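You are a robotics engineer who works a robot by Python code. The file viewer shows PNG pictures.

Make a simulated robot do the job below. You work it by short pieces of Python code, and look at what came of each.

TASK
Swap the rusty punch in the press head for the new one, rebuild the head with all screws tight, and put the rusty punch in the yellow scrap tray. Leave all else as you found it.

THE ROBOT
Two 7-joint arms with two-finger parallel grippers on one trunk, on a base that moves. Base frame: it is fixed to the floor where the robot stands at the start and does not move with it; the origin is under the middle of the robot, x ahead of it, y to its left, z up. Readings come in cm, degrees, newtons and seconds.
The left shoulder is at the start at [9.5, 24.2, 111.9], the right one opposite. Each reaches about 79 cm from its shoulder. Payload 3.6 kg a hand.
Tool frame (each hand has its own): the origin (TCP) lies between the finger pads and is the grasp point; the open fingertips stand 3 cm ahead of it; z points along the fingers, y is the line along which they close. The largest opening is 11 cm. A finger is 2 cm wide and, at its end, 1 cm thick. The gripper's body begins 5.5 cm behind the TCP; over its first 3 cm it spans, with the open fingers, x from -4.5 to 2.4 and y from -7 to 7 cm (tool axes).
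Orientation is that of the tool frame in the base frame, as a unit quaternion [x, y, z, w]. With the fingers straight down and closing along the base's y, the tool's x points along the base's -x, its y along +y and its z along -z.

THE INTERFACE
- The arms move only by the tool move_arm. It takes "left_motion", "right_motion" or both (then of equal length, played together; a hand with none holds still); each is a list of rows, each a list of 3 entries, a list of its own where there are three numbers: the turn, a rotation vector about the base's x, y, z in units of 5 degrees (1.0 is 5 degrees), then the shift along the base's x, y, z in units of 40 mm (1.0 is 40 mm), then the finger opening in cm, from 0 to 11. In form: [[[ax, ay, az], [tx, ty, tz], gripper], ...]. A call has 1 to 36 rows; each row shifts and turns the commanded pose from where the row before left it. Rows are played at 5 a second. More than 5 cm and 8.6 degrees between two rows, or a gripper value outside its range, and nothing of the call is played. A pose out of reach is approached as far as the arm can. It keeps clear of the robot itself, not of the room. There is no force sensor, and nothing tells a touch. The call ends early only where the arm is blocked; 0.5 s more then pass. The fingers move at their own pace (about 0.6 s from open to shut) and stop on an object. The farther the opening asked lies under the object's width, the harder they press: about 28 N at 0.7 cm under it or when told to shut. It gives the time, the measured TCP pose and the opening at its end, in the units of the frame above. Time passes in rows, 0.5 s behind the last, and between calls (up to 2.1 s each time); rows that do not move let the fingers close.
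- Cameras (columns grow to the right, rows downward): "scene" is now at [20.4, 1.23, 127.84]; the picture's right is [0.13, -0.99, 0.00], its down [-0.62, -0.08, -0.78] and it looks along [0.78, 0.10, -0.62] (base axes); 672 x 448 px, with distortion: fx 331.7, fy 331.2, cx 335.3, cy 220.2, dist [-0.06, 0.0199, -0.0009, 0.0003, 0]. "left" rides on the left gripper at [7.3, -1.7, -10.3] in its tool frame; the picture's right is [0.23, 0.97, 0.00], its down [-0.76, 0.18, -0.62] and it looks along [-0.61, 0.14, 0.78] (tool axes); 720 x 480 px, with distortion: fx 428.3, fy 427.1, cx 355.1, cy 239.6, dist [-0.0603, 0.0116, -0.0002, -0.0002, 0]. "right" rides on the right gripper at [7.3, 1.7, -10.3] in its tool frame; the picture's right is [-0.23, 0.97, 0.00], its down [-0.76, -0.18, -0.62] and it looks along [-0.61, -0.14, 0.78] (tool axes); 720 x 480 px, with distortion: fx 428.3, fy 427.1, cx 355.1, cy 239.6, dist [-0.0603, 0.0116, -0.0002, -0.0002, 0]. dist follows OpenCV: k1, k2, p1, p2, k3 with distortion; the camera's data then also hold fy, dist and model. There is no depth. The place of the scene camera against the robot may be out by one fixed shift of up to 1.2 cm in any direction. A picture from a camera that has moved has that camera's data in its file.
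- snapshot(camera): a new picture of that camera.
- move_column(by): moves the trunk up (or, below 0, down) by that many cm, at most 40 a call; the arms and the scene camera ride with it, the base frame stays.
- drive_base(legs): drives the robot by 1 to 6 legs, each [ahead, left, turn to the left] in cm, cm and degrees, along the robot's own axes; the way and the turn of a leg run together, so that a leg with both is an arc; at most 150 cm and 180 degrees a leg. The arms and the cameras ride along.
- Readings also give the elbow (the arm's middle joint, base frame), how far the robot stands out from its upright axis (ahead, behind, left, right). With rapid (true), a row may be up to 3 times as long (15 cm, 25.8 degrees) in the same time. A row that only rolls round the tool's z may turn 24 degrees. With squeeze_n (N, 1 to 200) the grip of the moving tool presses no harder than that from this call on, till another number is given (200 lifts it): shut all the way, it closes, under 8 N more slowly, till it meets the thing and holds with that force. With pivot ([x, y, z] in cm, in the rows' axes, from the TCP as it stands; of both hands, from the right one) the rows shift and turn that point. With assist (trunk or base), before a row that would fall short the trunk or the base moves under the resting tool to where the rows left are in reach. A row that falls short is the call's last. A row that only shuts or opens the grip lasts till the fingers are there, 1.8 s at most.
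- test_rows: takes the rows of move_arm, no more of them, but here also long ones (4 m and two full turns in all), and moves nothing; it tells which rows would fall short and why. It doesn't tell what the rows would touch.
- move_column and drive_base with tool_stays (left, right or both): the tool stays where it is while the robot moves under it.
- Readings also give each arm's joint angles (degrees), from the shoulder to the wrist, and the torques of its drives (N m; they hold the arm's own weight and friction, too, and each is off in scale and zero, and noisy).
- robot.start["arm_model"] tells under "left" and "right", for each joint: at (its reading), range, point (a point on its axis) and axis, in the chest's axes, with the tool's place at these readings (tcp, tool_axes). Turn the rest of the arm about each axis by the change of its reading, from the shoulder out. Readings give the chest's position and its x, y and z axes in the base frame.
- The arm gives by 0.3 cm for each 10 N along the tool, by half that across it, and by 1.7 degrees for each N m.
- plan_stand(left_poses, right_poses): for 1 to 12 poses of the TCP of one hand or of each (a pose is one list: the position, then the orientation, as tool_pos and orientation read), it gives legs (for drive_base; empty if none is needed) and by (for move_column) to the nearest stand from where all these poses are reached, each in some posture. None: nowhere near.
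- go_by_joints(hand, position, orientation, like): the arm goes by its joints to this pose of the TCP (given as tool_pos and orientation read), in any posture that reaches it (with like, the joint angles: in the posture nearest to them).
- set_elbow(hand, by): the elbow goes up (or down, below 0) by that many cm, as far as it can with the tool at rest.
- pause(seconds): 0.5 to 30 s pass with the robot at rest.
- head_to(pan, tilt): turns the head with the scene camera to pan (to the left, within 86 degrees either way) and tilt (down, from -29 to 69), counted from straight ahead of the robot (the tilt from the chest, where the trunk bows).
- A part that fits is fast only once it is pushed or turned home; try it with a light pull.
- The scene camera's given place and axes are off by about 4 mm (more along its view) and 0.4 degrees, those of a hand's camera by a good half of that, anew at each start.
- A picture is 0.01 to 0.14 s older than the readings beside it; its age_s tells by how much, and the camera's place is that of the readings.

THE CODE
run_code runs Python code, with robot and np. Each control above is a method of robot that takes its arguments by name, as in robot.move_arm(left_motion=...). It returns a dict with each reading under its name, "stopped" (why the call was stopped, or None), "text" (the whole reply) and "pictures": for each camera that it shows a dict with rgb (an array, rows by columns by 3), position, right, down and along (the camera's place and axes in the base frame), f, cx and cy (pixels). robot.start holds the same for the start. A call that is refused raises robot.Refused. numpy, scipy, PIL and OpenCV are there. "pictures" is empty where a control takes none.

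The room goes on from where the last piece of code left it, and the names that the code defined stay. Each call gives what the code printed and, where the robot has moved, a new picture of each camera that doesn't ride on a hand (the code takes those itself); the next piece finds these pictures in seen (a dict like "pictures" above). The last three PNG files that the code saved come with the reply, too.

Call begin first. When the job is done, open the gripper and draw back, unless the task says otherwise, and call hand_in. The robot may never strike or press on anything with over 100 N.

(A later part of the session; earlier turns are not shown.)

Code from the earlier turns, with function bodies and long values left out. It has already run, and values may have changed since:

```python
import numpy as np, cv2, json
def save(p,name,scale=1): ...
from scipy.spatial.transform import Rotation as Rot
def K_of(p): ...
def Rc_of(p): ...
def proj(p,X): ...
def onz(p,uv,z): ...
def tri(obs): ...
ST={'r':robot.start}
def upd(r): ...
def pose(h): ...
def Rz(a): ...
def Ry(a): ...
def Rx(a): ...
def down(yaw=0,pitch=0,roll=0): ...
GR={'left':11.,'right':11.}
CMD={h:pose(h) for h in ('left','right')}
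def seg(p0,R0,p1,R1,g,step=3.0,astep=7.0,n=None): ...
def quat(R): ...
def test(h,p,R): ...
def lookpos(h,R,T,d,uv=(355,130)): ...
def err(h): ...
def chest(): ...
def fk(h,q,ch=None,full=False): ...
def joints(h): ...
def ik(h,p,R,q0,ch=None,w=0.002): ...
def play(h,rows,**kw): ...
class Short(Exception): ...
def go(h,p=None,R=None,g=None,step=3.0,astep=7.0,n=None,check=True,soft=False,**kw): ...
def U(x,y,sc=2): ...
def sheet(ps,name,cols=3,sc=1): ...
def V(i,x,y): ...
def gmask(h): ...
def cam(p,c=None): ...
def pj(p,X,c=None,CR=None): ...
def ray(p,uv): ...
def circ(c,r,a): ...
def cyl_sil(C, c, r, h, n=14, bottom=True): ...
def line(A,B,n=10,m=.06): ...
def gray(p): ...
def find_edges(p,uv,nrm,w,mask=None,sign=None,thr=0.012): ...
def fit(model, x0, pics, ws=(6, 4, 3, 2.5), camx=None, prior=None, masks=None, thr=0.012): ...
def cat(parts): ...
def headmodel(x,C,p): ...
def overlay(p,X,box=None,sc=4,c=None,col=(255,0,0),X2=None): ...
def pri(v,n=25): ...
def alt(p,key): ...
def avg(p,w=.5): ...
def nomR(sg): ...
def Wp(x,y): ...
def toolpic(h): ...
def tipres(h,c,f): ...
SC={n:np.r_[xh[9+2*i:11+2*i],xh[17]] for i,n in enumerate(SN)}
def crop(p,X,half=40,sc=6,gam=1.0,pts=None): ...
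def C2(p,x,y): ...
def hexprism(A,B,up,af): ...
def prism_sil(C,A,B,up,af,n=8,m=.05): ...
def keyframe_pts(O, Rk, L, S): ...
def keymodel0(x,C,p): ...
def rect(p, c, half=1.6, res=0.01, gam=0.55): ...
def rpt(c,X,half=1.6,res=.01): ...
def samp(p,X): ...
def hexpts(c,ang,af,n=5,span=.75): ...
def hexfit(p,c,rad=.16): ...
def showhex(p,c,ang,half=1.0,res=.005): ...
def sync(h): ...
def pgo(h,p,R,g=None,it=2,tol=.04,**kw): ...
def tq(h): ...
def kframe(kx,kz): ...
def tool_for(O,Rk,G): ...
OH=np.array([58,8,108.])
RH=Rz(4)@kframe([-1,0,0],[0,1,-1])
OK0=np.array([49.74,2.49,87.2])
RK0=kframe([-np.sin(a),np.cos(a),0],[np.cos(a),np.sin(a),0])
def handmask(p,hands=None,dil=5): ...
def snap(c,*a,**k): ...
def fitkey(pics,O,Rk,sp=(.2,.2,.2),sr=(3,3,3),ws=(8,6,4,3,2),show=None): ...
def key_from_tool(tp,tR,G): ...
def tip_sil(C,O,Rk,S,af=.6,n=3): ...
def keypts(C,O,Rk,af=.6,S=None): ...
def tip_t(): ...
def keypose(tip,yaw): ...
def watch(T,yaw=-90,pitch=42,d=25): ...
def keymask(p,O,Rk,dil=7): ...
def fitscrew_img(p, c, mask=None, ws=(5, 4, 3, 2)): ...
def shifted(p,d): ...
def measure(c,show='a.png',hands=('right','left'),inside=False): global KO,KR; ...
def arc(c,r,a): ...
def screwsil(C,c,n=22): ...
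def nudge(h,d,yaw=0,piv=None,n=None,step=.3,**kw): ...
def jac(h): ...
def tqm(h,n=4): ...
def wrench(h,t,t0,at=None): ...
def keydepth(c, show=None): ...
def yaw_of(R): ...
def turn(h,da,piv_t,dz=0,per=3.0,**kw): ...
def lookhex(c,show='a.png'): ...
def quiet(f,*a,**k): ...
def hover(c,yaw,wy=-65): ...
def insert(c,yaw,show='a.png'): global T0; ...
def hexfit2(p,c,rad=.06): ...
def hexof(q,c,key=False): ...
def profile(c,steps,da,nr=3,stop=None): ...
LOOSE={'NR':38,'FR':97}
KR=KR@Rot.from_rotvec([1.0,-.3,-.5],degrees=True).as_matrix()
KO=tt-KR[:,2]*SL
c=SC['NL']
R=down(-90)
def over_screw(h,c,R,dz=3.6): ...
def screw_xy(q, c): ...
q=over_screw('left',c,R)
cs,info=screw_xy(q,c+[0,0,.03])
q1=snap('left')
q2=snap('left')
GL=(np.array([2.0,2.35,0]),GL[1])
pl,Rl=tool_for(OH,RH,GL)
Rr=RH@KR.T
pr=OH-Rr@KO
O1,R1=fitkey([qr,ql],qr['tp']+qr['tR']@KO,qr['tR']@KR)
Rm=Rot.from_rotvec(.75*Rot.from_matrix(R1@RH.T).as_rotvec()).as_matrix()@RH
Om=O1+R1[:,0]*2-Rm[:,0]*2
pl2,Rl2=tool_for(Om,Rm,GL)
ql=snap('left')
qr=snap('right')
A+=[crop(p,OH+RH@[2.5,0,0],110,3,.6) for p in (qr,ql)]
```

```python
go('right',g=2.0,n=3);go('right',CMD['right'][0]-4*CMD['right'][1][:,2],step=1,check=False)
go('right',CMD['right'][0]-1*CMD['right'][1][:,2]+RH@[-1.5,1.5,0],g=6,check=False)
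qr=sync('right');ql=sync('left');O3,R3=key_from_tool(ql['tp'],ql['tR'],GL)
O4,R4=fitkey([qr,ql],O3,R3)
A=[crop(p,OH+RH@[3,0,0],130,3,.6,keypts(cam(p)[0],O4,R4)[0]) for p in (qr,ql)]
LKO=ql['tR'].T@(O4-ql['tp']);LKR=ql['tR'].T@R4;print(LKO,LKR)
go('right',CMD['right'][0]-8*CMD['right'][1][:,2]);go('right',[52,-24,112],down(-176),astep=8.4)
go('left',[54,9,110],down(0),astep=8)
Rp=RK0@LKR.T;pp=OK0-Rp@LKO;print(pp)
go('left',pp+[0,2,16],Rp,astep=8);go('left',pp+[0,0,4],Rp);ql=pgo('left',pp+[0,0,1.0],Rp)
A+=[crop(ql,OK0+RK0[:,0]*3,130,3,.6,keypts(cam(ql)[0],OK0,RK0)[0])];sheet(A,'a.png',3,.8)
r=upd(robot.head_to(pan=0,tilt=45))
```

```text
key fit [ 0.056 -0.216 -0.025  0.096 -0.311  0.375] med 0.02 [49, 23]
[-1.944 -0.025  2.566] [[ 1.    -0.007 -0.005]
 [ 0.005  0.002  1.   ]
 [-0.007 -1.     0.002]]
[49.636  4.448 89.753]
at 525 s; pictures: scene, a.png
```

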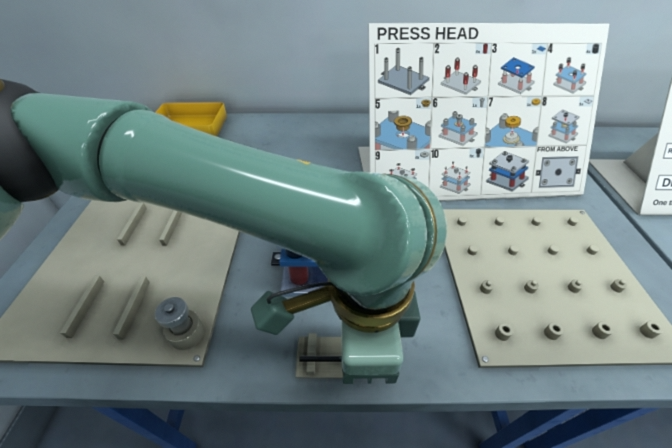

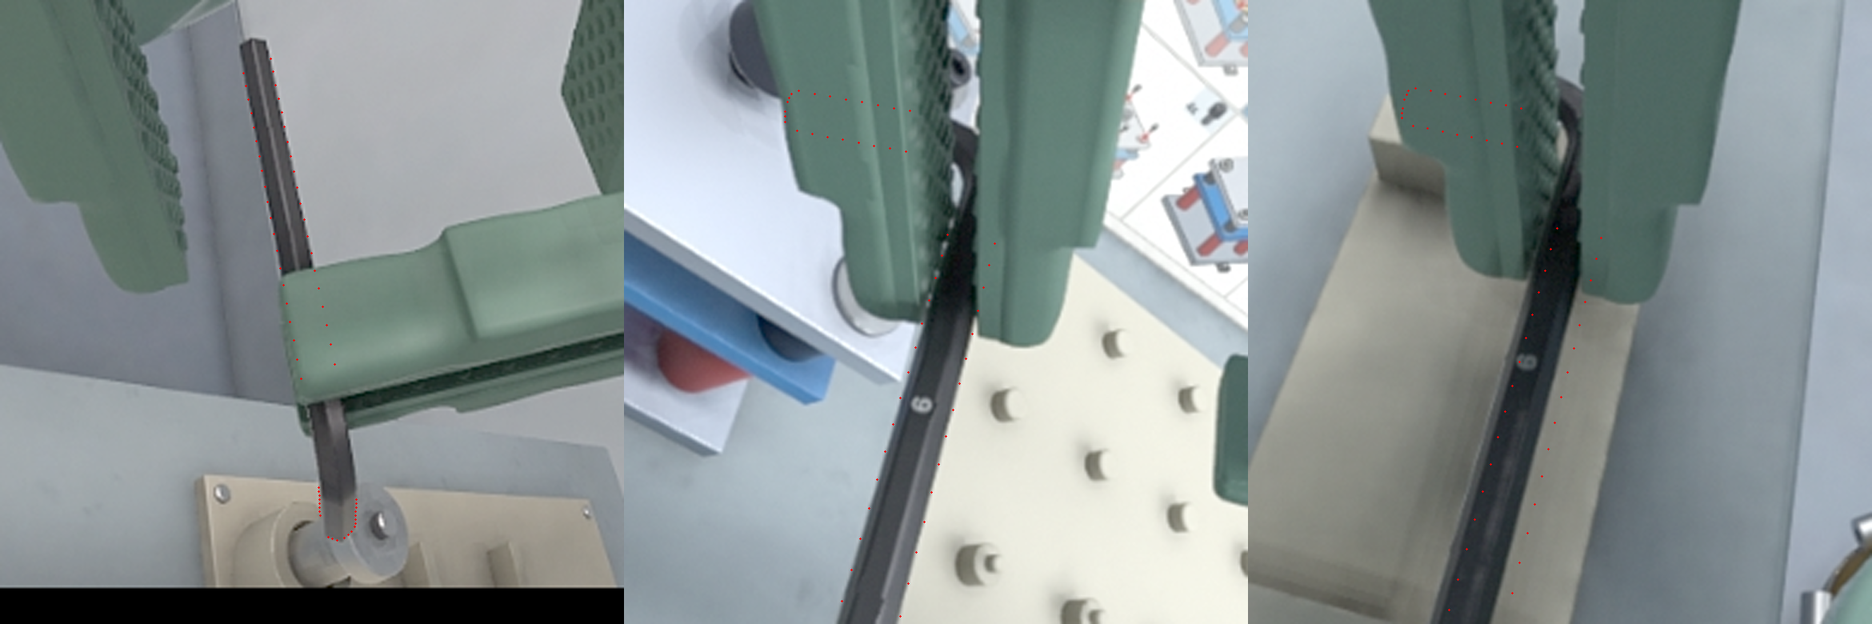

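```python
def descend(h,dist,step=.1,F=2.5,t0=None,verbose=True):
    t0=tqm(h,3) if t0 is None else t0;z=0;log=[]
    while z<dist-1e-6:
        s=min(step,dist-z);nudge(h,[0,0,-s],n=1);z+=s
        w=wrench(h,(tq(h)+tqm(h,1))/2,t0)
        if w[2]<-F: w=wrench(h,tqm(h,2),t0)
        log.append((round(z,2),round(float(w[2]),1)))
        if w[2]<-F: break
    if verbose: print('descend',log,'w',w)
    return z,w
nudge('left',[0,0,-.55]);z,w=descend('left',.75,.1,2.2);print(pose('left')[0])
go('left',g=1.8,n=4);nudge('left',[0,0,2.5],step=.8);go('left',g=4,n=2);ql=snap('left')
xk2,info=fit(keymodel0,np.r_[OK0,3.35,.6],[ql],ws=(5,4,3,2),prior=lambda x:pri([(x[2]-87.2)/.01,(x[4]-.6)/.01]),masks=[handmask(ql)]);print(xk2,info['med'])
sheet([crop(ql,OK0+RK0[:,0]*3,130,3,.6,keypts(cam(ql)[0],OK0,RK0)[0])],'a.png',1)
go('left',CMD['left'][0]+[0,2,15]);go('left',[54,30,110],down(-40),astep=8)
```

```text
descend [(0.1, -1.0), (0.2, -0.6), (0.3, -0.3), (0.4, 0.2), (0.5, -0.9), (0.6, -1.2), (0.7, -3.7)] w [-0.923 -0.291 -3.7   -0.035 -0.029 -0.036]
[49.61  4.59 89.72]
[49.728  2.52  87.2    4.032  0.597] 0.05087151603699658
at 544 s; pictures: scene, a.png
```

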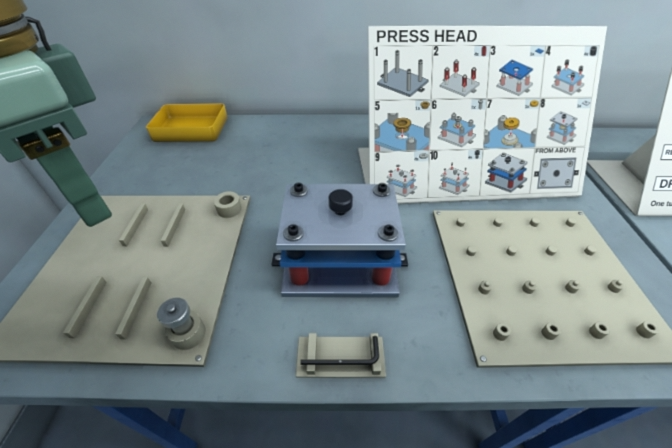

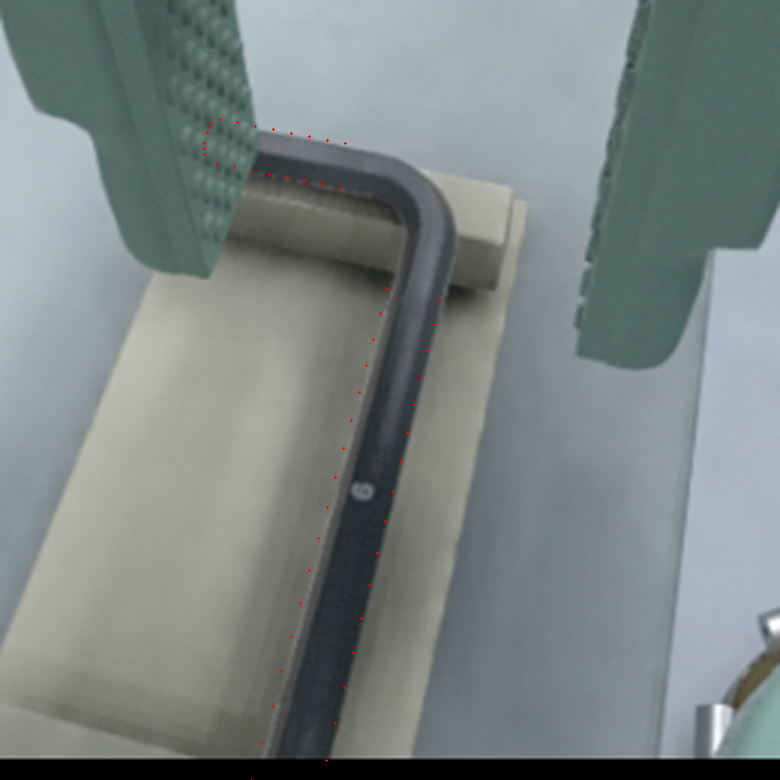

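```python
s=seen['scene'];s['cam']='scene'
HO=[onz(s,uv,87) for uv in [(504,328),(553,328),(602,327),(651,326)]];PE=[onz(s,uv,87) for uv in [(486,285),(529,284),(573,284),(617,283)]];print(HO,PE)
BV=[]
for yaw,T in [(0,[57,-17,87]),(-90,[57,-17,87]),(-180,[57,-17,87]),(-180,[58,-27,87]),(-90,[58,-27,87]),(0,[58,-27,87])]:
    R=down(yaw);p=lookpos('right',R,T,22,(355,110));p[2]=max(p[2],98)
    go('right',p+[0,0,0],R,g=11,astep=8.4);BV.append(sync('right'));print(p)
sheet(BV,'a.png',2)
```

```text
[array([ 55.955, -13.865,  87.   ]), array([ 56.278, -20.449,  87.   ]), array([ 56.748, -27.182,  87.   ]), array([ 57.242, -33.976,  87.   ])] [array([ 62.652, -13.109,  87.   ]), array([ 63.181, -19.544,  87.   ]), array([ 63.538, -26.18 ,  87.   ]), array([ 64.08 , -32.986,  87.   ])]
[ 56.435 -16.883  98.   ]
[ 57.117 -16.435  98.   ]
[ 57.565 -17.117  98.   ]
[ 58.565 -27.117  98.   ]
[ 58.117 -26.435  98.   ]
[ 57.435 -26.883  98.   ]
at 563 s; pictures: scene, a.png
```

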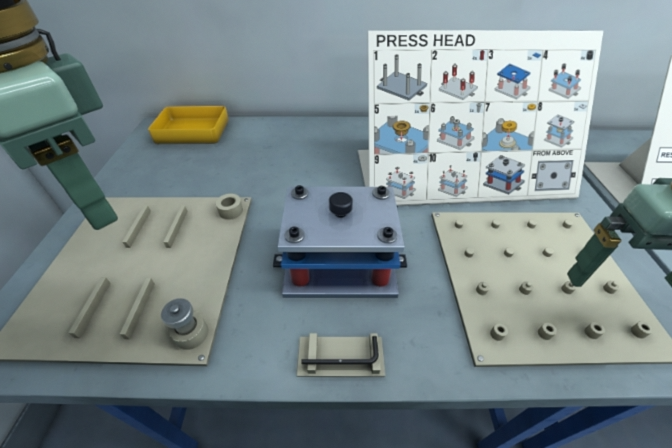

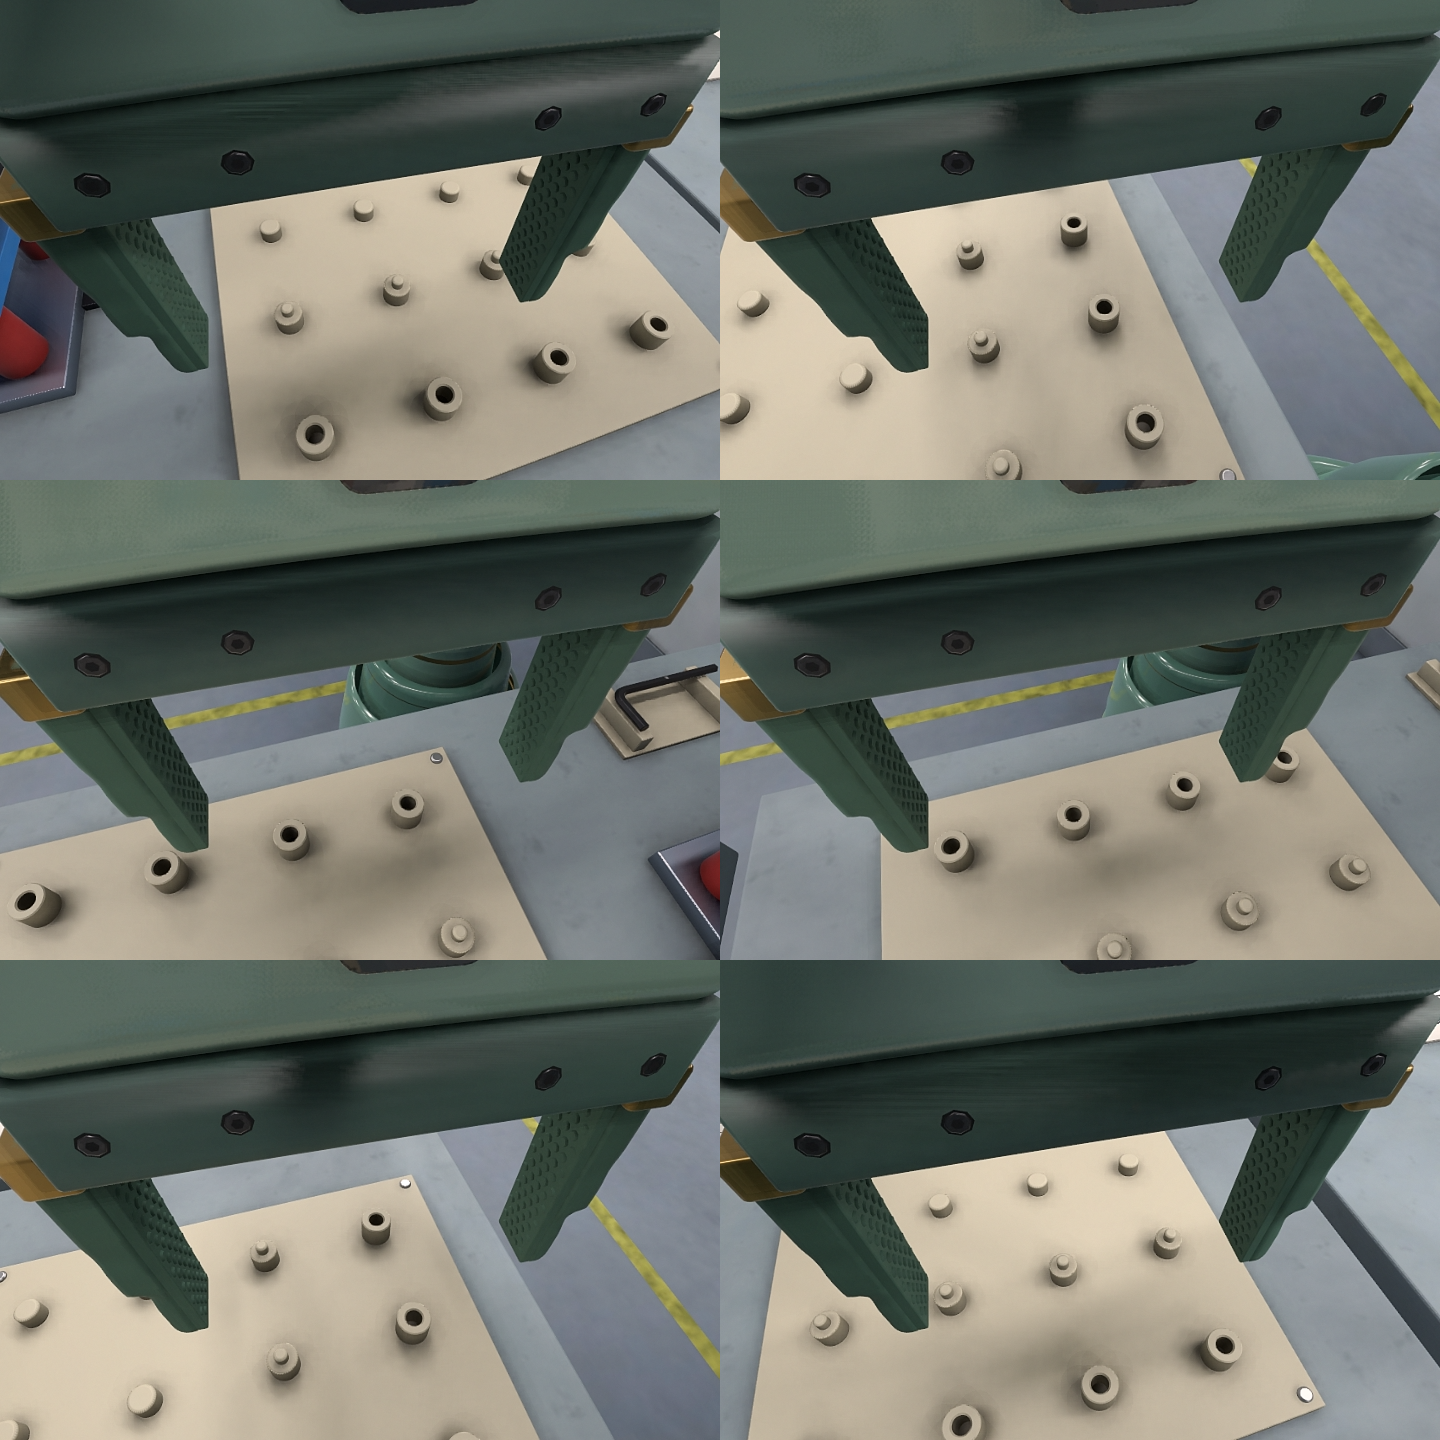

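```python
def VB(L,i,x,y): return (L[i],U(x-720*(i%2),y-480*(i//2),1))
H0=[tri(o)[0] for o in ([VB(BV,0,314,434),VB(BV,1,1145,422),VB(BV,2,408,803)],[VB(BV,0,444,395),VB(BV,1,1104,307),VB(BV,2,289,835)],[VB(BV,0,558,357),VB(BV,3,1073,815),VB(BV,4,414,1318)],[VB(BV,3,951,846),VB(BV,4,376,1220),VB(BV,5,1224,1345)])];print(np.array(H0))
a24=np.linspace(0,2*np.pi,20,endpoint=False)
def holemodel(x,C,p): return cat([(arc(np.r_[x[2*i:2*i+2],x[8]],x[9],a24),1) for i in range(4)])
xo,info=fit(holemodel,np.r_[np.array(H0)[:,:2].ravel(),np.mean(H0,0)[2],.45],BV,ws=(4,3,2));print(xo,info['med'])
HOL=[np.r_[xo[2*i:2*i+2],xo[8]] for i in range(4)]
P0=[tri(o) for o in ([VB(BV,0,287,309),VB(BV,2,459,933),VB(BV,3,1358,866)],[VB(BV,0,397,281),VB(BV,1,981,338),VB(BV,3,1245,906)],[VB(BV,1,967,246),VB(BV,4,281,1355),VB(BV,5,1063,1262)],[VB(BV,4,262,1247),VB(BV,5,1171,1235)])];print(P0)
sheet([crop(BV[1],HOL[0],35,8,.7,circ(HOL[0],xo[9],a24)),crop(BV[1],P0[1][0],35,8,.7)],'a.png',2)
```

```text
[[ 54.668 -13.961  87.17 ]
 [ 55.03  -20.659  87.041]
 [ 55.42  -27.177  87.183]
 [ 55.82  -33.808  87.195]]
[ 54.626 -13.976  55.023 -20.583  55.423 -27.179  55.848 -33.797  87.263   0.441] 0.4298831580160123
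[(array([ 61.758, -13.511,  87.219]), [0.085, 0.053, 0.078]), (array([ 62.066, -20.141,  87.284]), [0.035, 0.074, 0.106]), (array([ 62.404, -26.734,  87.333]), [0.014, 0.017, 0.03]), (array([ 62.812, -33.425,  87.238]), [0.042, 0.042])]
at 563 s; pictures: a.png
```

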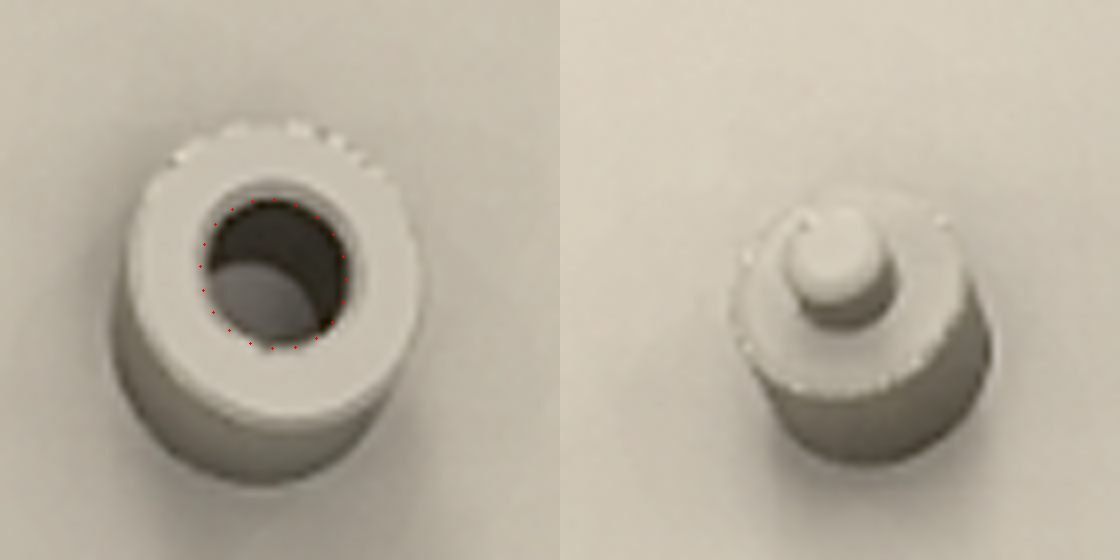

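```python
c=SC['NR']
go('right',[57,-20,106],down(-90),astep=8.4,g=2.6);go('right',[c[0],c[1],104])
pw,Rw=watch(c+[0,0,0],yaw=-65,pitch=48,d=37);print(pw);go('left',pw,Rw)
def height(c,show=None):
    q=snap('left');m=handmask(q,['left'])
    # washer (fixed) gives the picture's shift, the head gives the height
    def mdl(x,C,p):
        s=np.array([x[0],x[1],x[2]]);w=np.r_[c[:2],96.09]+s;v=w-C;a0=np.arctan2(v[1],v[0])
        return cat([(arc(w-[0,0,.37],1.3,a0+np.pi+np.linspace(-1.3,1.3,14)),0),(cyl_sil(C,np.r_[c[:2],c[2]+x[3]]+s,.645,.77,14,bottom=False),1)])
    return q,mdl
q0=snap('left')
def roll(h,da,dz=0,per=8.4):
    return turn(h,da,[0,0,0],dz=dz,per=per)
def spin(h,da):
    n=int(np.ceil(abs(da)/23.));p,R=CMD[h];ax=-R[:,2]
    rows=[[list(map(float,ax*da/n/5)),[0,0,0],float(GR[h])]]*n
    try: r=play(h,rows)
    except robot.Refused as e: print('refused',str(e)[:80]);return roll(h,da)
    if r['bad']: CMD[h]=pose(h);raise Short(r['text'])
    CMD[h]=(p,Rot.from_rotvec(ax*da,degrees=True).as_matrix()@R)
j=joints('right');print(j);spin('right',-(162-j[6]));print(joints('right'))
y=yaw_of(CMD['right'][1]);R=down(y)
q=over_screw('right',c,R);cs,info=screw_xy(q,c+[0,0,.03]);print(y,cs-c,q['tp']-c)
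sheet([crop(q,c,40,8,.6,screwsil(cam(q)[0],cs)[0]),crop(q0,c,40,8,.7)],'a.png',2)
```

```text
[ 52.104  20.77  108.56 ]
[ 114.2   24.2  -85.4  100.1 -118.3  120.8  -50.4]
[ 103.5   22.5  -71.5  100.7 -138.2  138.8  152.3]
57.6 [-0.034 -0.001  0.03 ] [-0.114 -0.106  3.563]
at 575 s; pictures: scene, a.png
```

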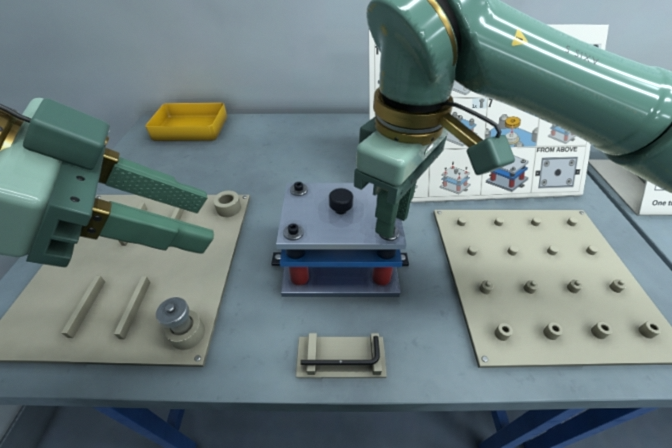

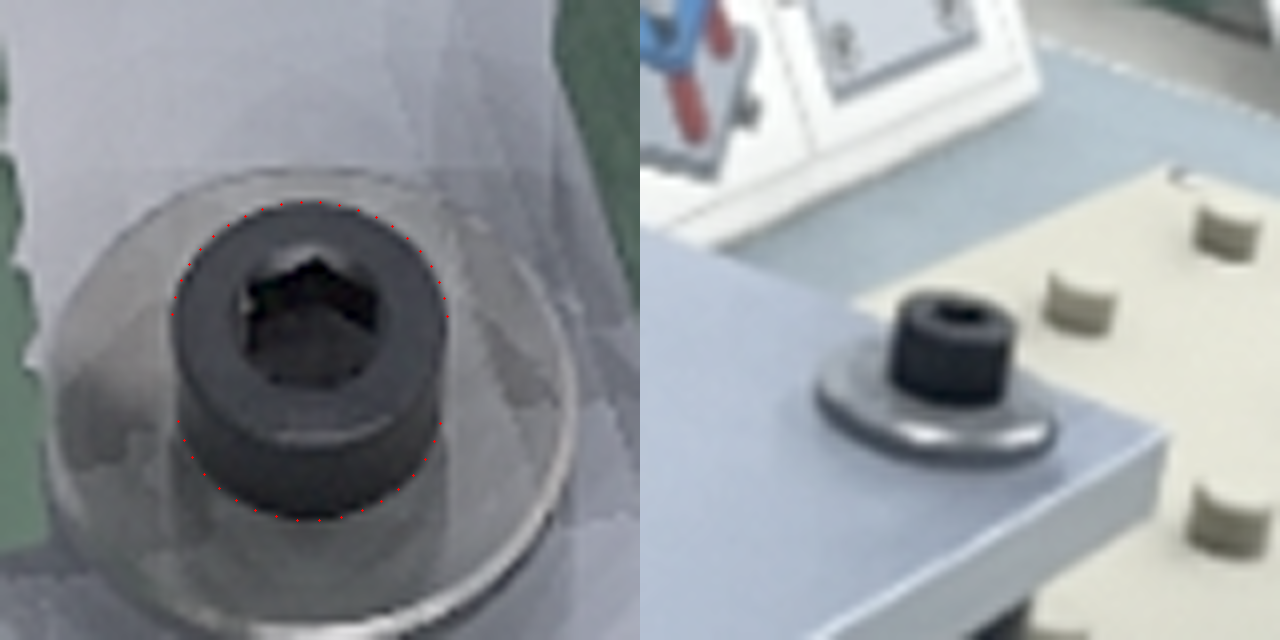

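```python
CMD['right']=(q['tp'],q['tR']);go('right',[cs[0],cs[1],99.3],R,step=.6,check=False)
T0=tqm('right',2)
go('right',g=0,n=1);print(ST['r']['right_width'],wrench('right',tqm('right',2),T0))
for i in range(3):
    roll('right',100,dz=.035);print(ST['r']['right_width'],wrench('right',tqm('right',2),T0),joints('right'),err('right')[0])
LOOSE['NR']+=300
nudge('right',[0,0,.15],n=1);print('pull',wrench('right',tqm('right',2),T0));nudge('right',[0,0,-.15],n=1)
go('right',g=2.6,n=3);spin('right',-60)
q1=snap('left');qr=snap('right')
sheet([crop(q0,c,30,10,.7),crop(q1,c,30,10,.7),crop(qr,c,50,6,.6)],'a.png',3)
```

```text
1.2 [-0.571  1.435 -1.232 -0.032 -0.016  0.01 ]
1.2 [ 1.772  1.974 -1.516 -0.123  0.667 -0.037] [ 108.4   25.2  -85.9  103.2 -122.3  116.9   65.7] [0.041 0.03  0.085]
1.19 [ 5.844  6.792 -0.712 -0.56   1.596  0.058] [ 117.    24.9  -96.3  102.9 -110.2  105.5  -30.2] [ 0.151  0.    -0.03 ]
1.19 [ 6.077  6.316 -1.354 -0.378  1.48  -0.009] [ 122.8   23.8 -103.3  102.8 -102.7   98.3 -128.3] [ 0.151  0.02  -0.035]
pull [ 7.166  7.608  1.344 -0.834  1.679 -0.02 ]
at 595 s; pictures: scene, a.png
```

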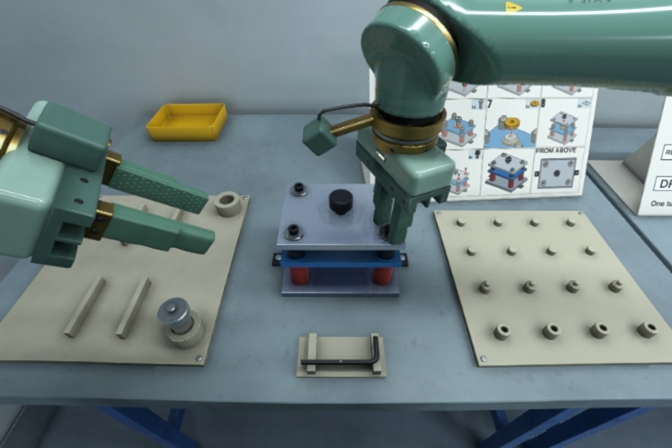

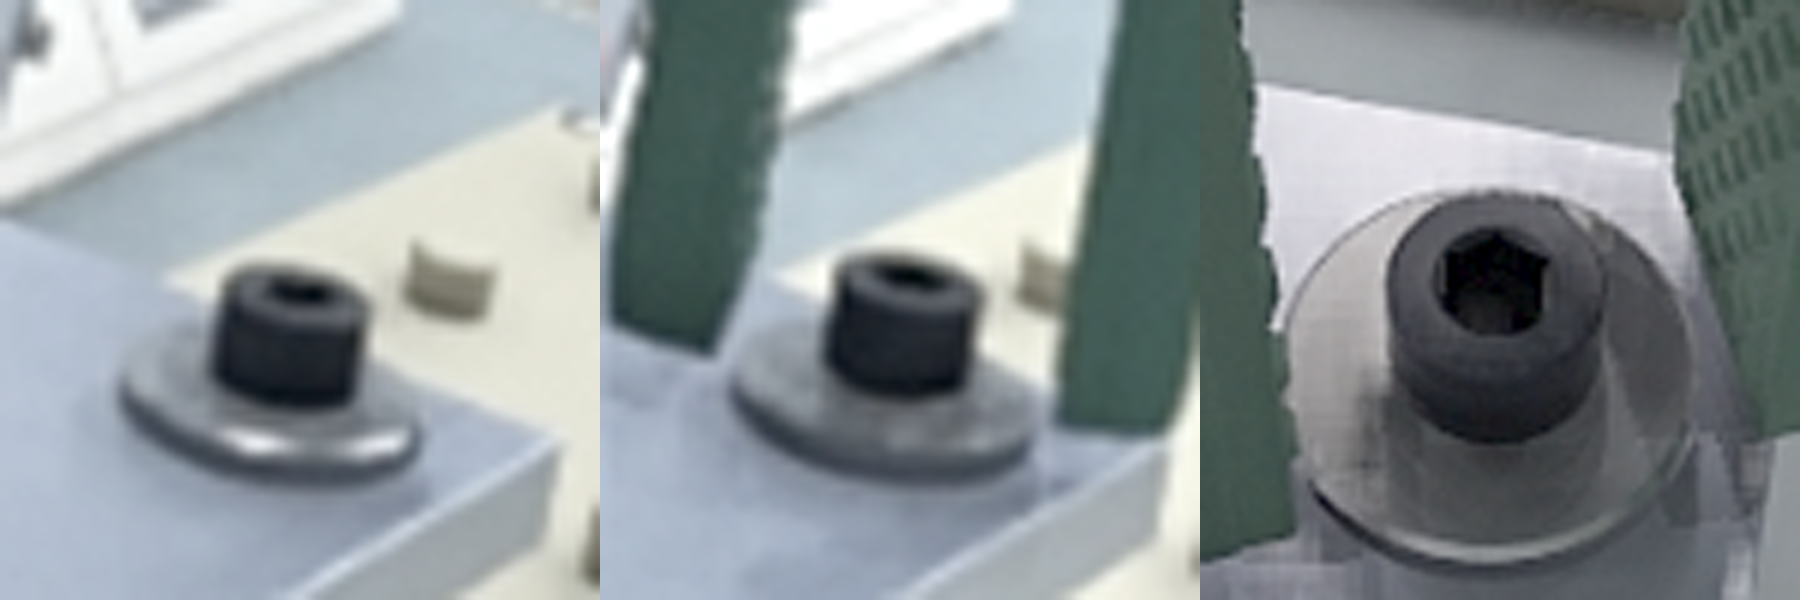

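```python
PITCH=.125
def ztop(n): return SC[n][2]+LOOSE[n]/360*PITCH
def pull(h,d=.3):
    nudge(h,[0,0,.03],n=1);t=tqm(h,2);nudge(h,[0,0,d],n=2);w=wrench(h,tqm(h,2),t);return w[2]
def center_on(n,h='right',it=1):
    c=np.r_[SC[n][:2],ztop(n)];R=down(yaw_of(CMD[h][1]))
    for i in range(it):
        q=snap(h);cs,info=screw_xy(q,c);CMD[h]=(q['tp'],q['tR']);go(h,[cs[0],cs[1],c[2]+2.38],R,n=1,check=False)
    return q,cs
def unscrew(n,maxstrokes=8,parts=2):
    h='right'
    for s in range(maxstrokes):
        spin(h,-(160-joints(h)[6]));center_on(n)
        go(h,g=0,n=1);assert 1.05<ST['r']['right_width']<1.35,ST['r']['right_width']
        for k in range(parts):
            roll(h,300/parts,dz=300/parts/360*PITCH);LOOSE[n]+=300/parts
            if LOOSE[n]>MINFREE:
                f=pull(h);print(n,LOOSE[n],'pull %.1f'%f,ST['r']['right_width'])
                if f<2.5: return True
                nudge(h,[0,0,-.33],n=2)
        go(h,g=2.6,n=3)
    return False
MINFREE=0
print(unscrew('NR',4))
c=SC['NR'];q1=snap('left');qr=snap('right')
sheet([crop(q0,c,30,10,.7),crop(q1,c,30,10,.7),crop(qr,c,50,6,.6)],'a.png',3)
```

```text
NR 547.0 pull 9.1 1.18
NR 697.0 pull 10.0 1.18
NR 847.0 pull 8.2 1.19
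NR 997.0 pull 6.7 1.19
NR 1147.0 pull 6.9 1.16
NR 1297.0 pull 9.2 1.16
NR 1447.0 pull 7.6 1.19
NR 1597.0 pull 9.3 1.19
False
at 678 s; pictures: scene, a.png
```

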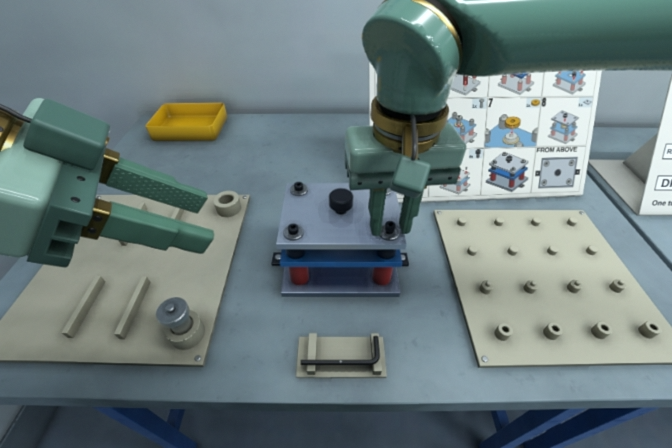

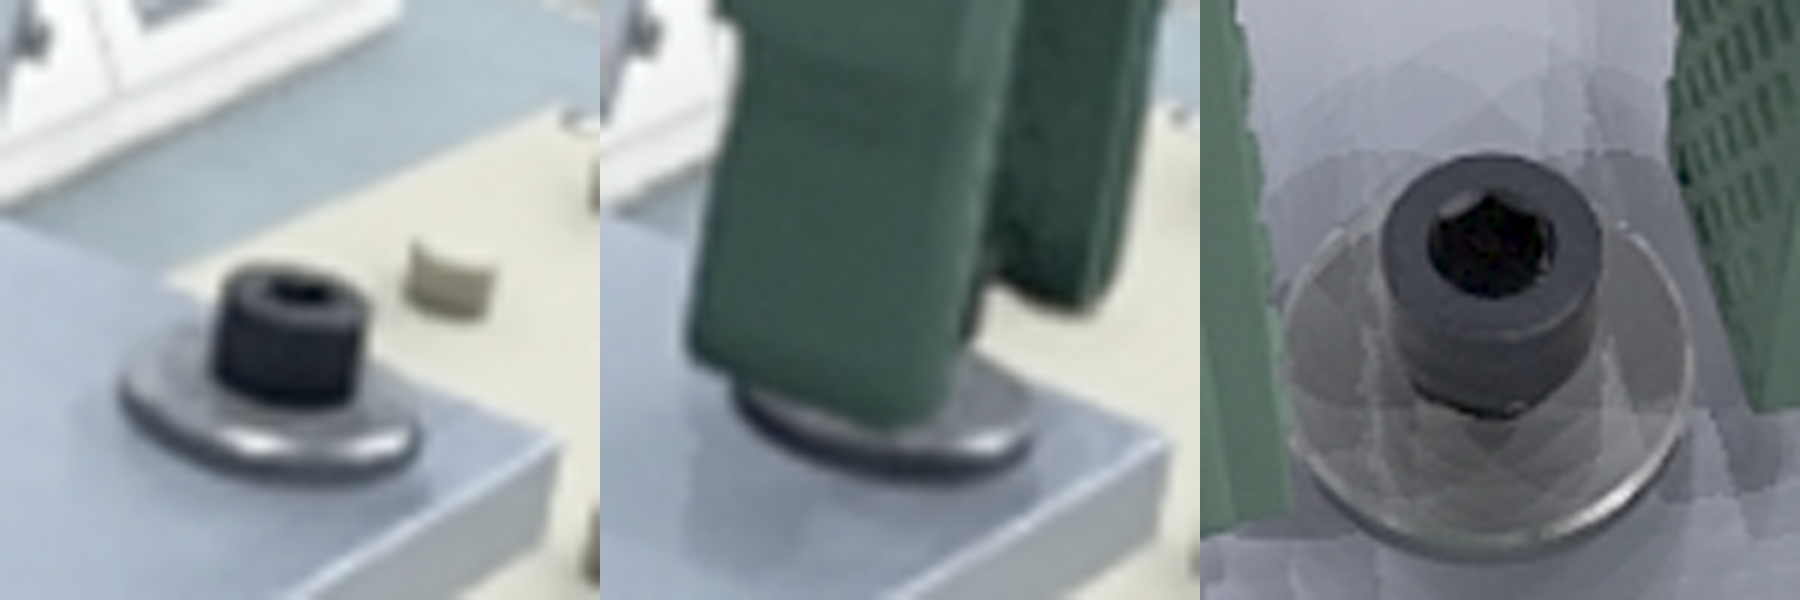

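```python
print(unscrew('NR',4,3))
c=SC['NR'];q1=snap('left');qr=snap('right')
sheet([crop(q0,c,30,10,.7),crop(q1,c,30,10,.7),crop(qr,c,50,6,.6)],'a.png',3)
```

```text
NR 1697.0 pull 10.0 1.19
NR 1797.0 pull 2.1 1.19
True
at 696 s; pictures: scene, a.png
```

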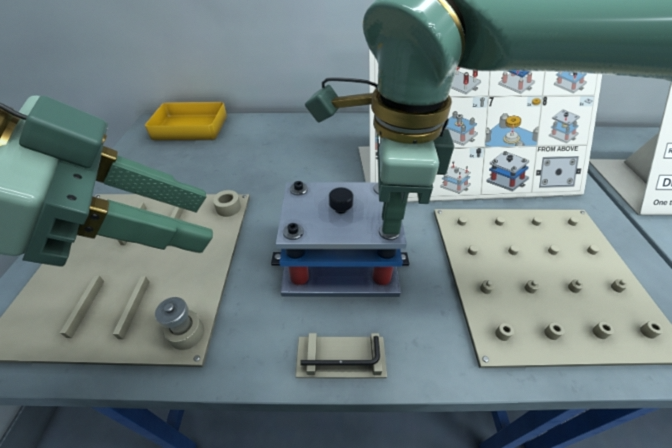

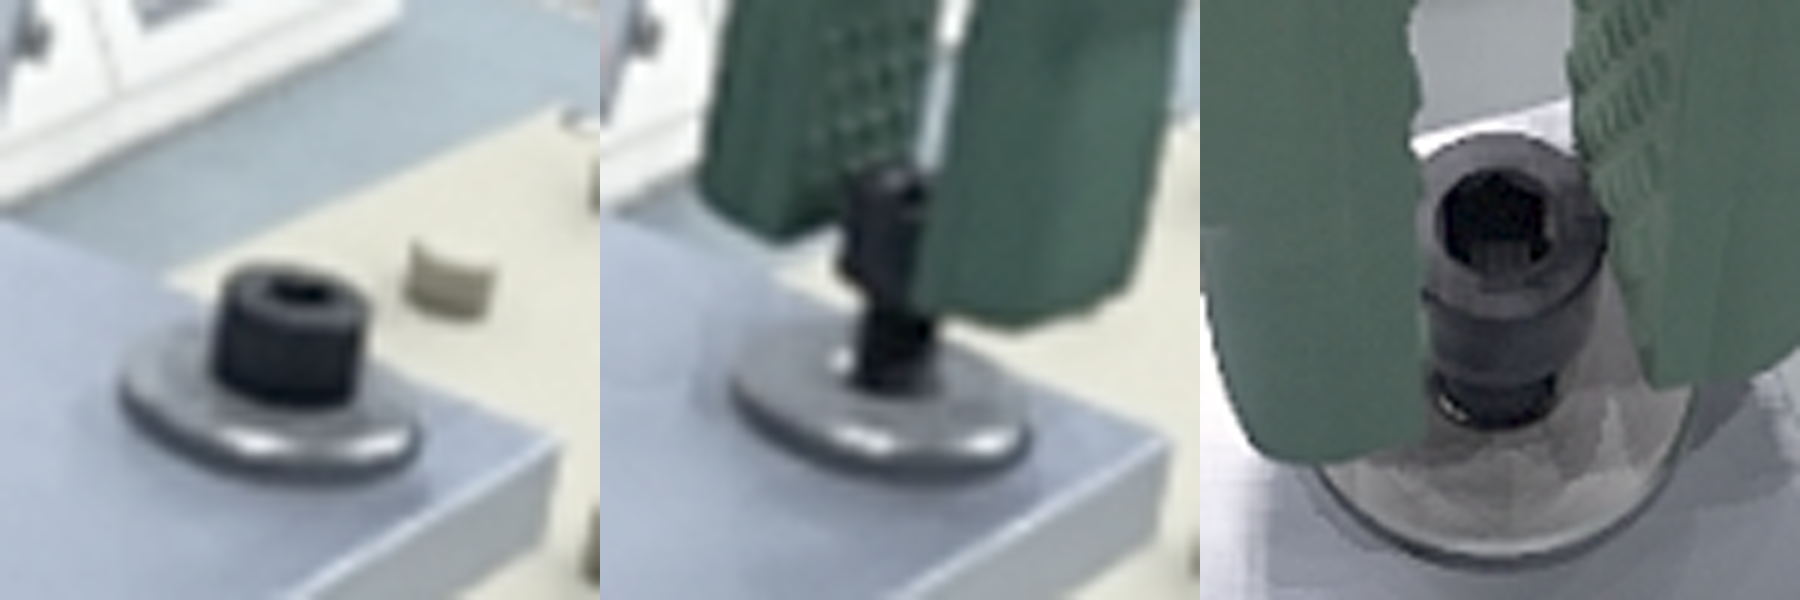

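```python
nudge('right',[0,0,.8],step=.1);nudge('right',[0,0,.8],step=.3)
q1=snap('left');qr=snap('right')
sheet([crop(q1,c+[0,0,.8],30,10,.7),crop(qr,c+[0,0,1],50,6,.6)],'a.png',2,1.3)
print(qr['tp'],ST['r']['right_width'])
```

```text
[ 62.584   1.381 101.854] 1.19
at 700 s; pictures: scene, a.png
```

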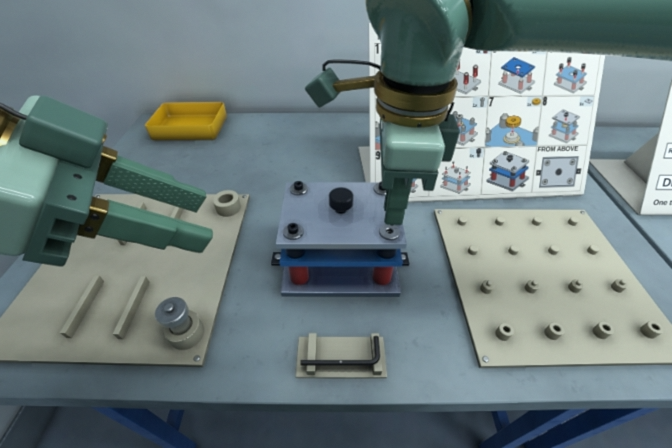

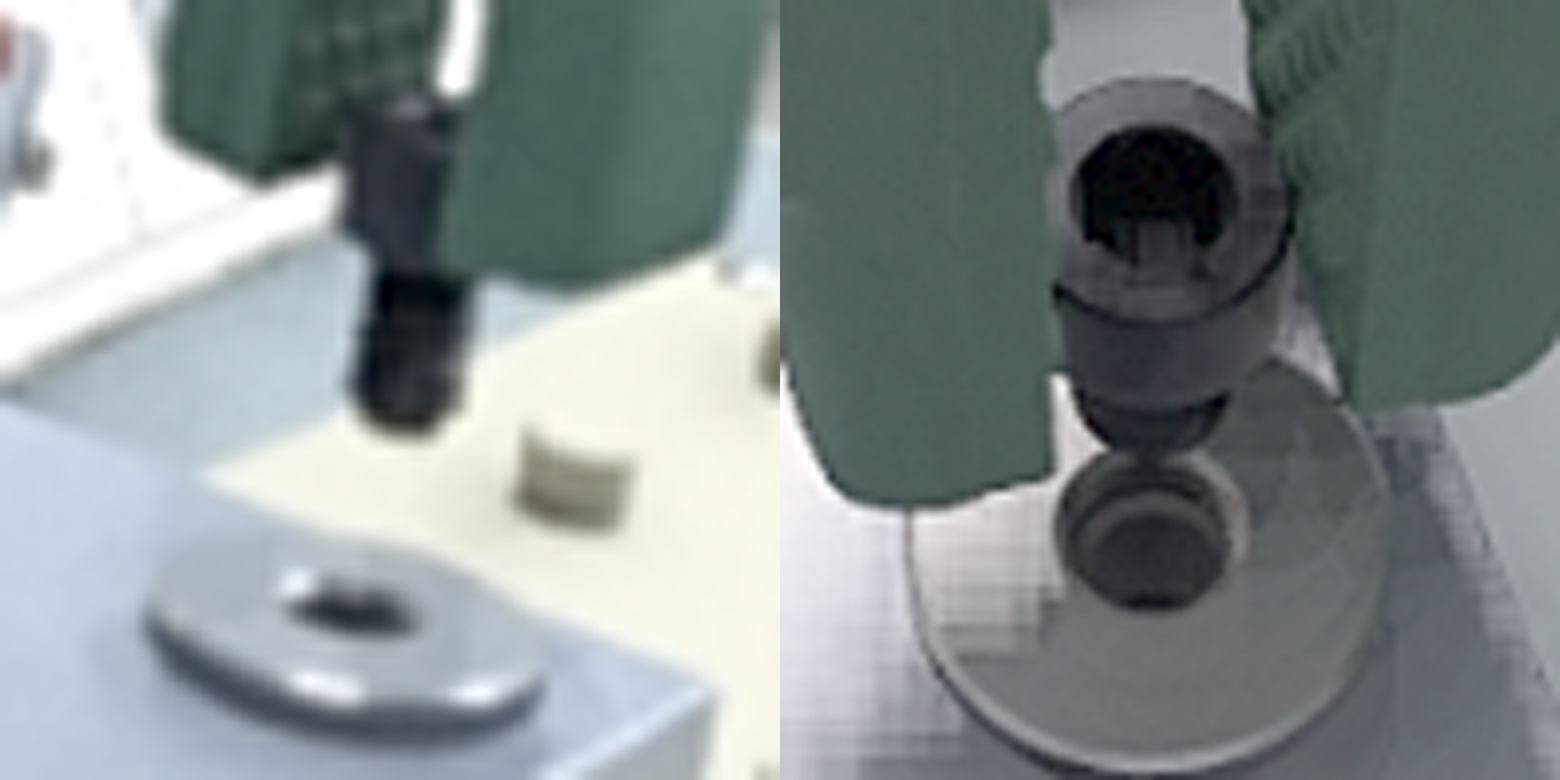

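```python
SHK=1.15
def inhand_screw(q,zt=2.38):
    c=q['tp']+q['tR']@[0,0,zt]
    def mdl(x,C,p):
        cc=c+[x[0],x[1],0];v=cc-C;a0=np.arctan2(v[1],v[0]);t=np.linspace(-.8,.8,10)
        return cat([(arc(cc,.645,a0+t),0),(arc(cc,.605,a0+np.pi+t),-1),(arc(cc-[0,0,.78],.645,a0+np.pi+t),0),(arc(cc,.385,a24),1)])
    x,info=fit(mdl,[0,0],[q],ws=(6,4,3,2),prior=lambda x:pri(x/.2*.4),masks=[handmask(q,dil=3)])
    cc=c+[x[0],x[1],0];return q['tR'].T@(cc-q['tp']),mdl(x,cam(q)[0],q)[0]
def screwmask(q,s):
    m=np.zeros(q['rgb'].shape[:2],np.uint8);c=q['tp']+q['tR']@s
    for r,z0,z1 in ((.65,0,.8),(.41,.8,.8+SHK)):
        X=np.vstack([circ(c-[0,0,z0],r,a24),circ(c-[0,0,z1],r,a24)]);cv2.fillConvexPoly(m,cv2.convexHull(pj(q,X).round().astype(np.int32)),1)
    return cv2.dilate(m,np.ones((5,5),np.uint8))>0
def fitcirc(q,c,r,sign,mask,ws=(7,5,3,2),n=32):
    a=np.linspace(0,2*np.pi,n,endpoint=False)
    x,info=fit(lambda x,C,p:cat([(arc(c+[x[0],x[1],0],r,a),sign)]),[0,0],[q],ws=ws,prior=lambda x:pri(x/.3*.4),masks=[mask])
    return c+[x[0],x[1],0],int(info['obs'][0][2].sum())
def to_hole(hc,yaw=None):
    h='right';R=down(yaw_of(CMD[h][1]) if yaw is None else yaw);p0=CMD[h][0]
    go(h,[p0[0],p0[1],104.5]);go(h,[hc[0],hc[1],104.5],R,astep=8.4);go(h,[hc[0],hc[1],hc[2]+4.33+1.8],R)
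    for i in range(2):
        q=snap(h);s,X=inhand_screw(q);hh,n=fitcirc(q,hc,.44,1,handmask(q)|screwmask(q,s));print(' inhand',s,'hole',hh-hc,n,'tp',q['tp']-hc)
        CMD[h]=(q['tp'],q['tR']);tip=s+[0,0,.8+SHK];go(h,hh+[0,0,1.5 if i==0 else .15]-R@tip,R,step=.5,check=False)
    return [crop(q,hc+[0,0,1],50,6,.6,np.vstack([X,circ(hh,.44,a24)]))]
A=to_hole(HOL[0],-90);q=snap('right');sheet(A+[crop(q,HOL[0]+[0,0,.5],50,6,.6)],'a.png',2)
```

```text
inhand [-0.007  0.03   2.38 ] hole [ 0.039 -0.037  0.   ] 32 tp [-0.024 -0.176  6.334]
 inhand [-0.007  0.03   2.38 ] hole [0.053 0.031 0.   ] 18 tp [0.028 0.074 5.746]
at 708 s; pictures: scene, a.png
```

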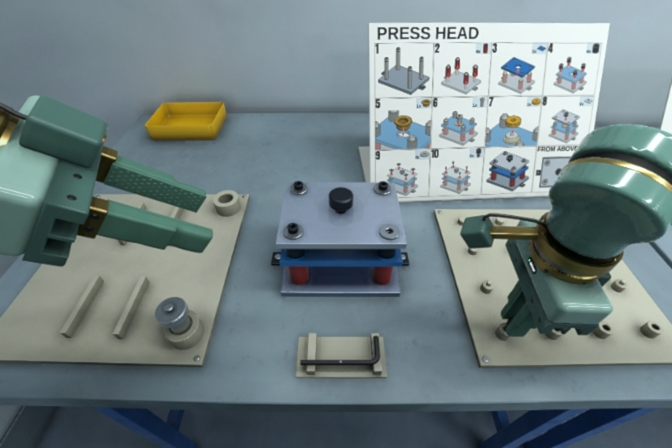

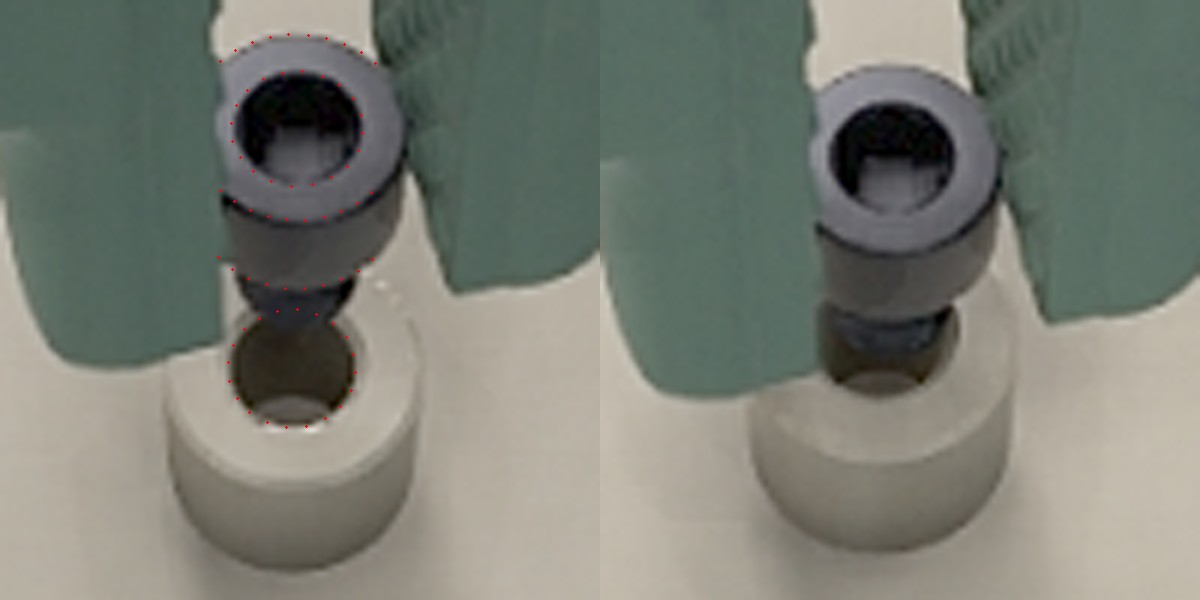

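```python
z,w=descend('right',1.6,.15,3.0);q=snap('right');print(q['tp']-HOL[0])
sheet([crop(q,HOL[0]+[0,0,.5],50,6,.6)],'a.png',1)
```

```text
descend [(0.15, -0.5), (0.3, -0.4), (0.45, -0.1), (0.6, -0.1), (0.75, -0.0), (0.9, 0.0), (1.05, -0.2), (1.2, -2.6), (1.35, -4.0)] w [-2.257 -0.995 -4.047  0.243 -0.198  0.011]
[0.026 0.018 3.399]
at 720 s; pictures: scene, a.png
```

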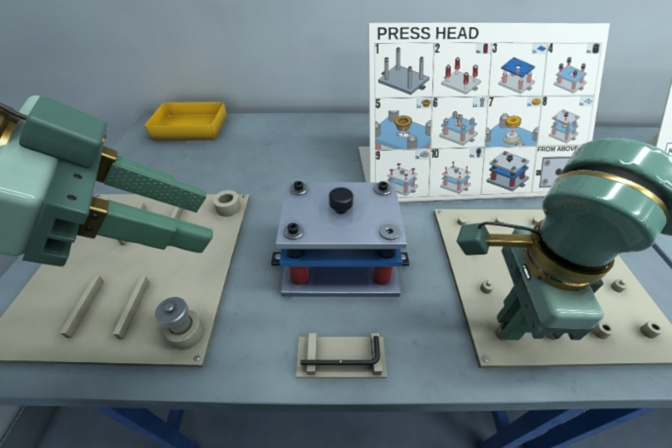

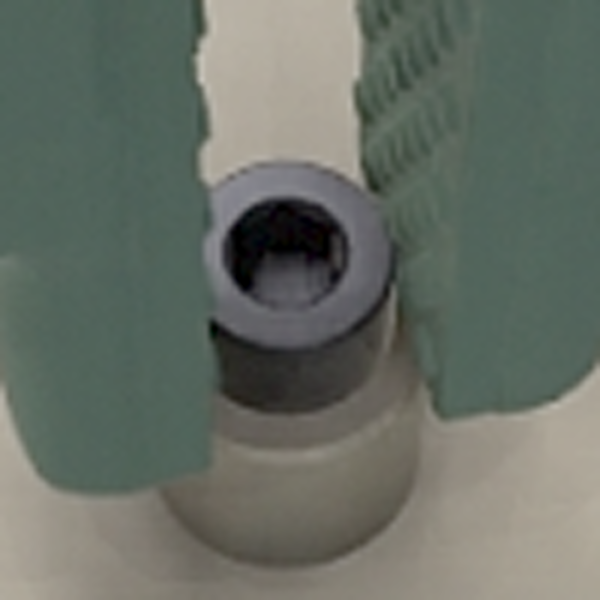

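```python
PARK={}
def release_screw(n):
    nudge('right',[0,0,.1],n=1);q=snap('right');PARK[n]=(q['tp']+q['tR']@[0,0,2.38],yaw_of(q['tR']))
    go('right',g=2.6,n=3);nudge('right',[0,0,1.5],step=.7);q=snap('right');im=crop(q,PARK[n][0],50,5,.6);go('right',np.r_[CMD['right'][0][:2],104.5]);return im
A=[release_screw('NR')]
go('left',[52,38,110],down(-50,20))
MINFREE=1600
def remove(n,hc):
    c=np.r_[SC[n][:2],ztop(n)];R=down(-120)
    go('right',[c[0],c[1],104.5],R,g=2.6,astep=8.4);q=over_screw('right',c,R);cs,_=screw_xy(q,c)
    CMD['right']=(q['tp'],q['tR']);go('right',[cs[0],cs[1],c[2]+2.38],R,step=.6,check=False)
    ok=unscrew(n,8,3);assert ok
    nudge('right',[0,0,.8],step=.1);nudge('right',[0,0,.8],step=.3);q=snap('right');A=[crop(q,c,50,5,.6)]
    to_hole(hc,-90);z,w=descend('right',1.6,.15,3.0);q=snap('right');dz=(q['tp']-hc)[2];print('parked at',dz)
    assert dz<3.6
    return A+[release_screw(n)]
A+=remove('FR',HOL[1]);sheet(A,'a.png',3)
```

```text
FR 1697.0 pull 6.7 1.19
FR 1797.0 pull 7.5 1.19
FR 1897.0 pull 1.5 1.19
 inhand [-0.038  0.003  2.38 ] hole [0.112 0.123 0.   ] 32 tp [-0.017 -0.049  5.981]
 inhand [-0.039  0.004  2.38 ] hole [0.036 0.004 0.   ] 20 tp [0.049 0.043 5.881]
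descend [(0.15, -0.4), (0.3, -0.4), (0.45, -0.5), (0.6, -0.3), (0.75, -0.3), (0.9, -0.3), (1.05, -0.6), (1.2, -0.2), (1.35, -2.6), (1.5, -6.3)] w [-1.948  0.696 -6.346  0.072 -0.22  -0.003]
parked at 3.2713435394295374
at 855 s; pictures: scene, a.png
```

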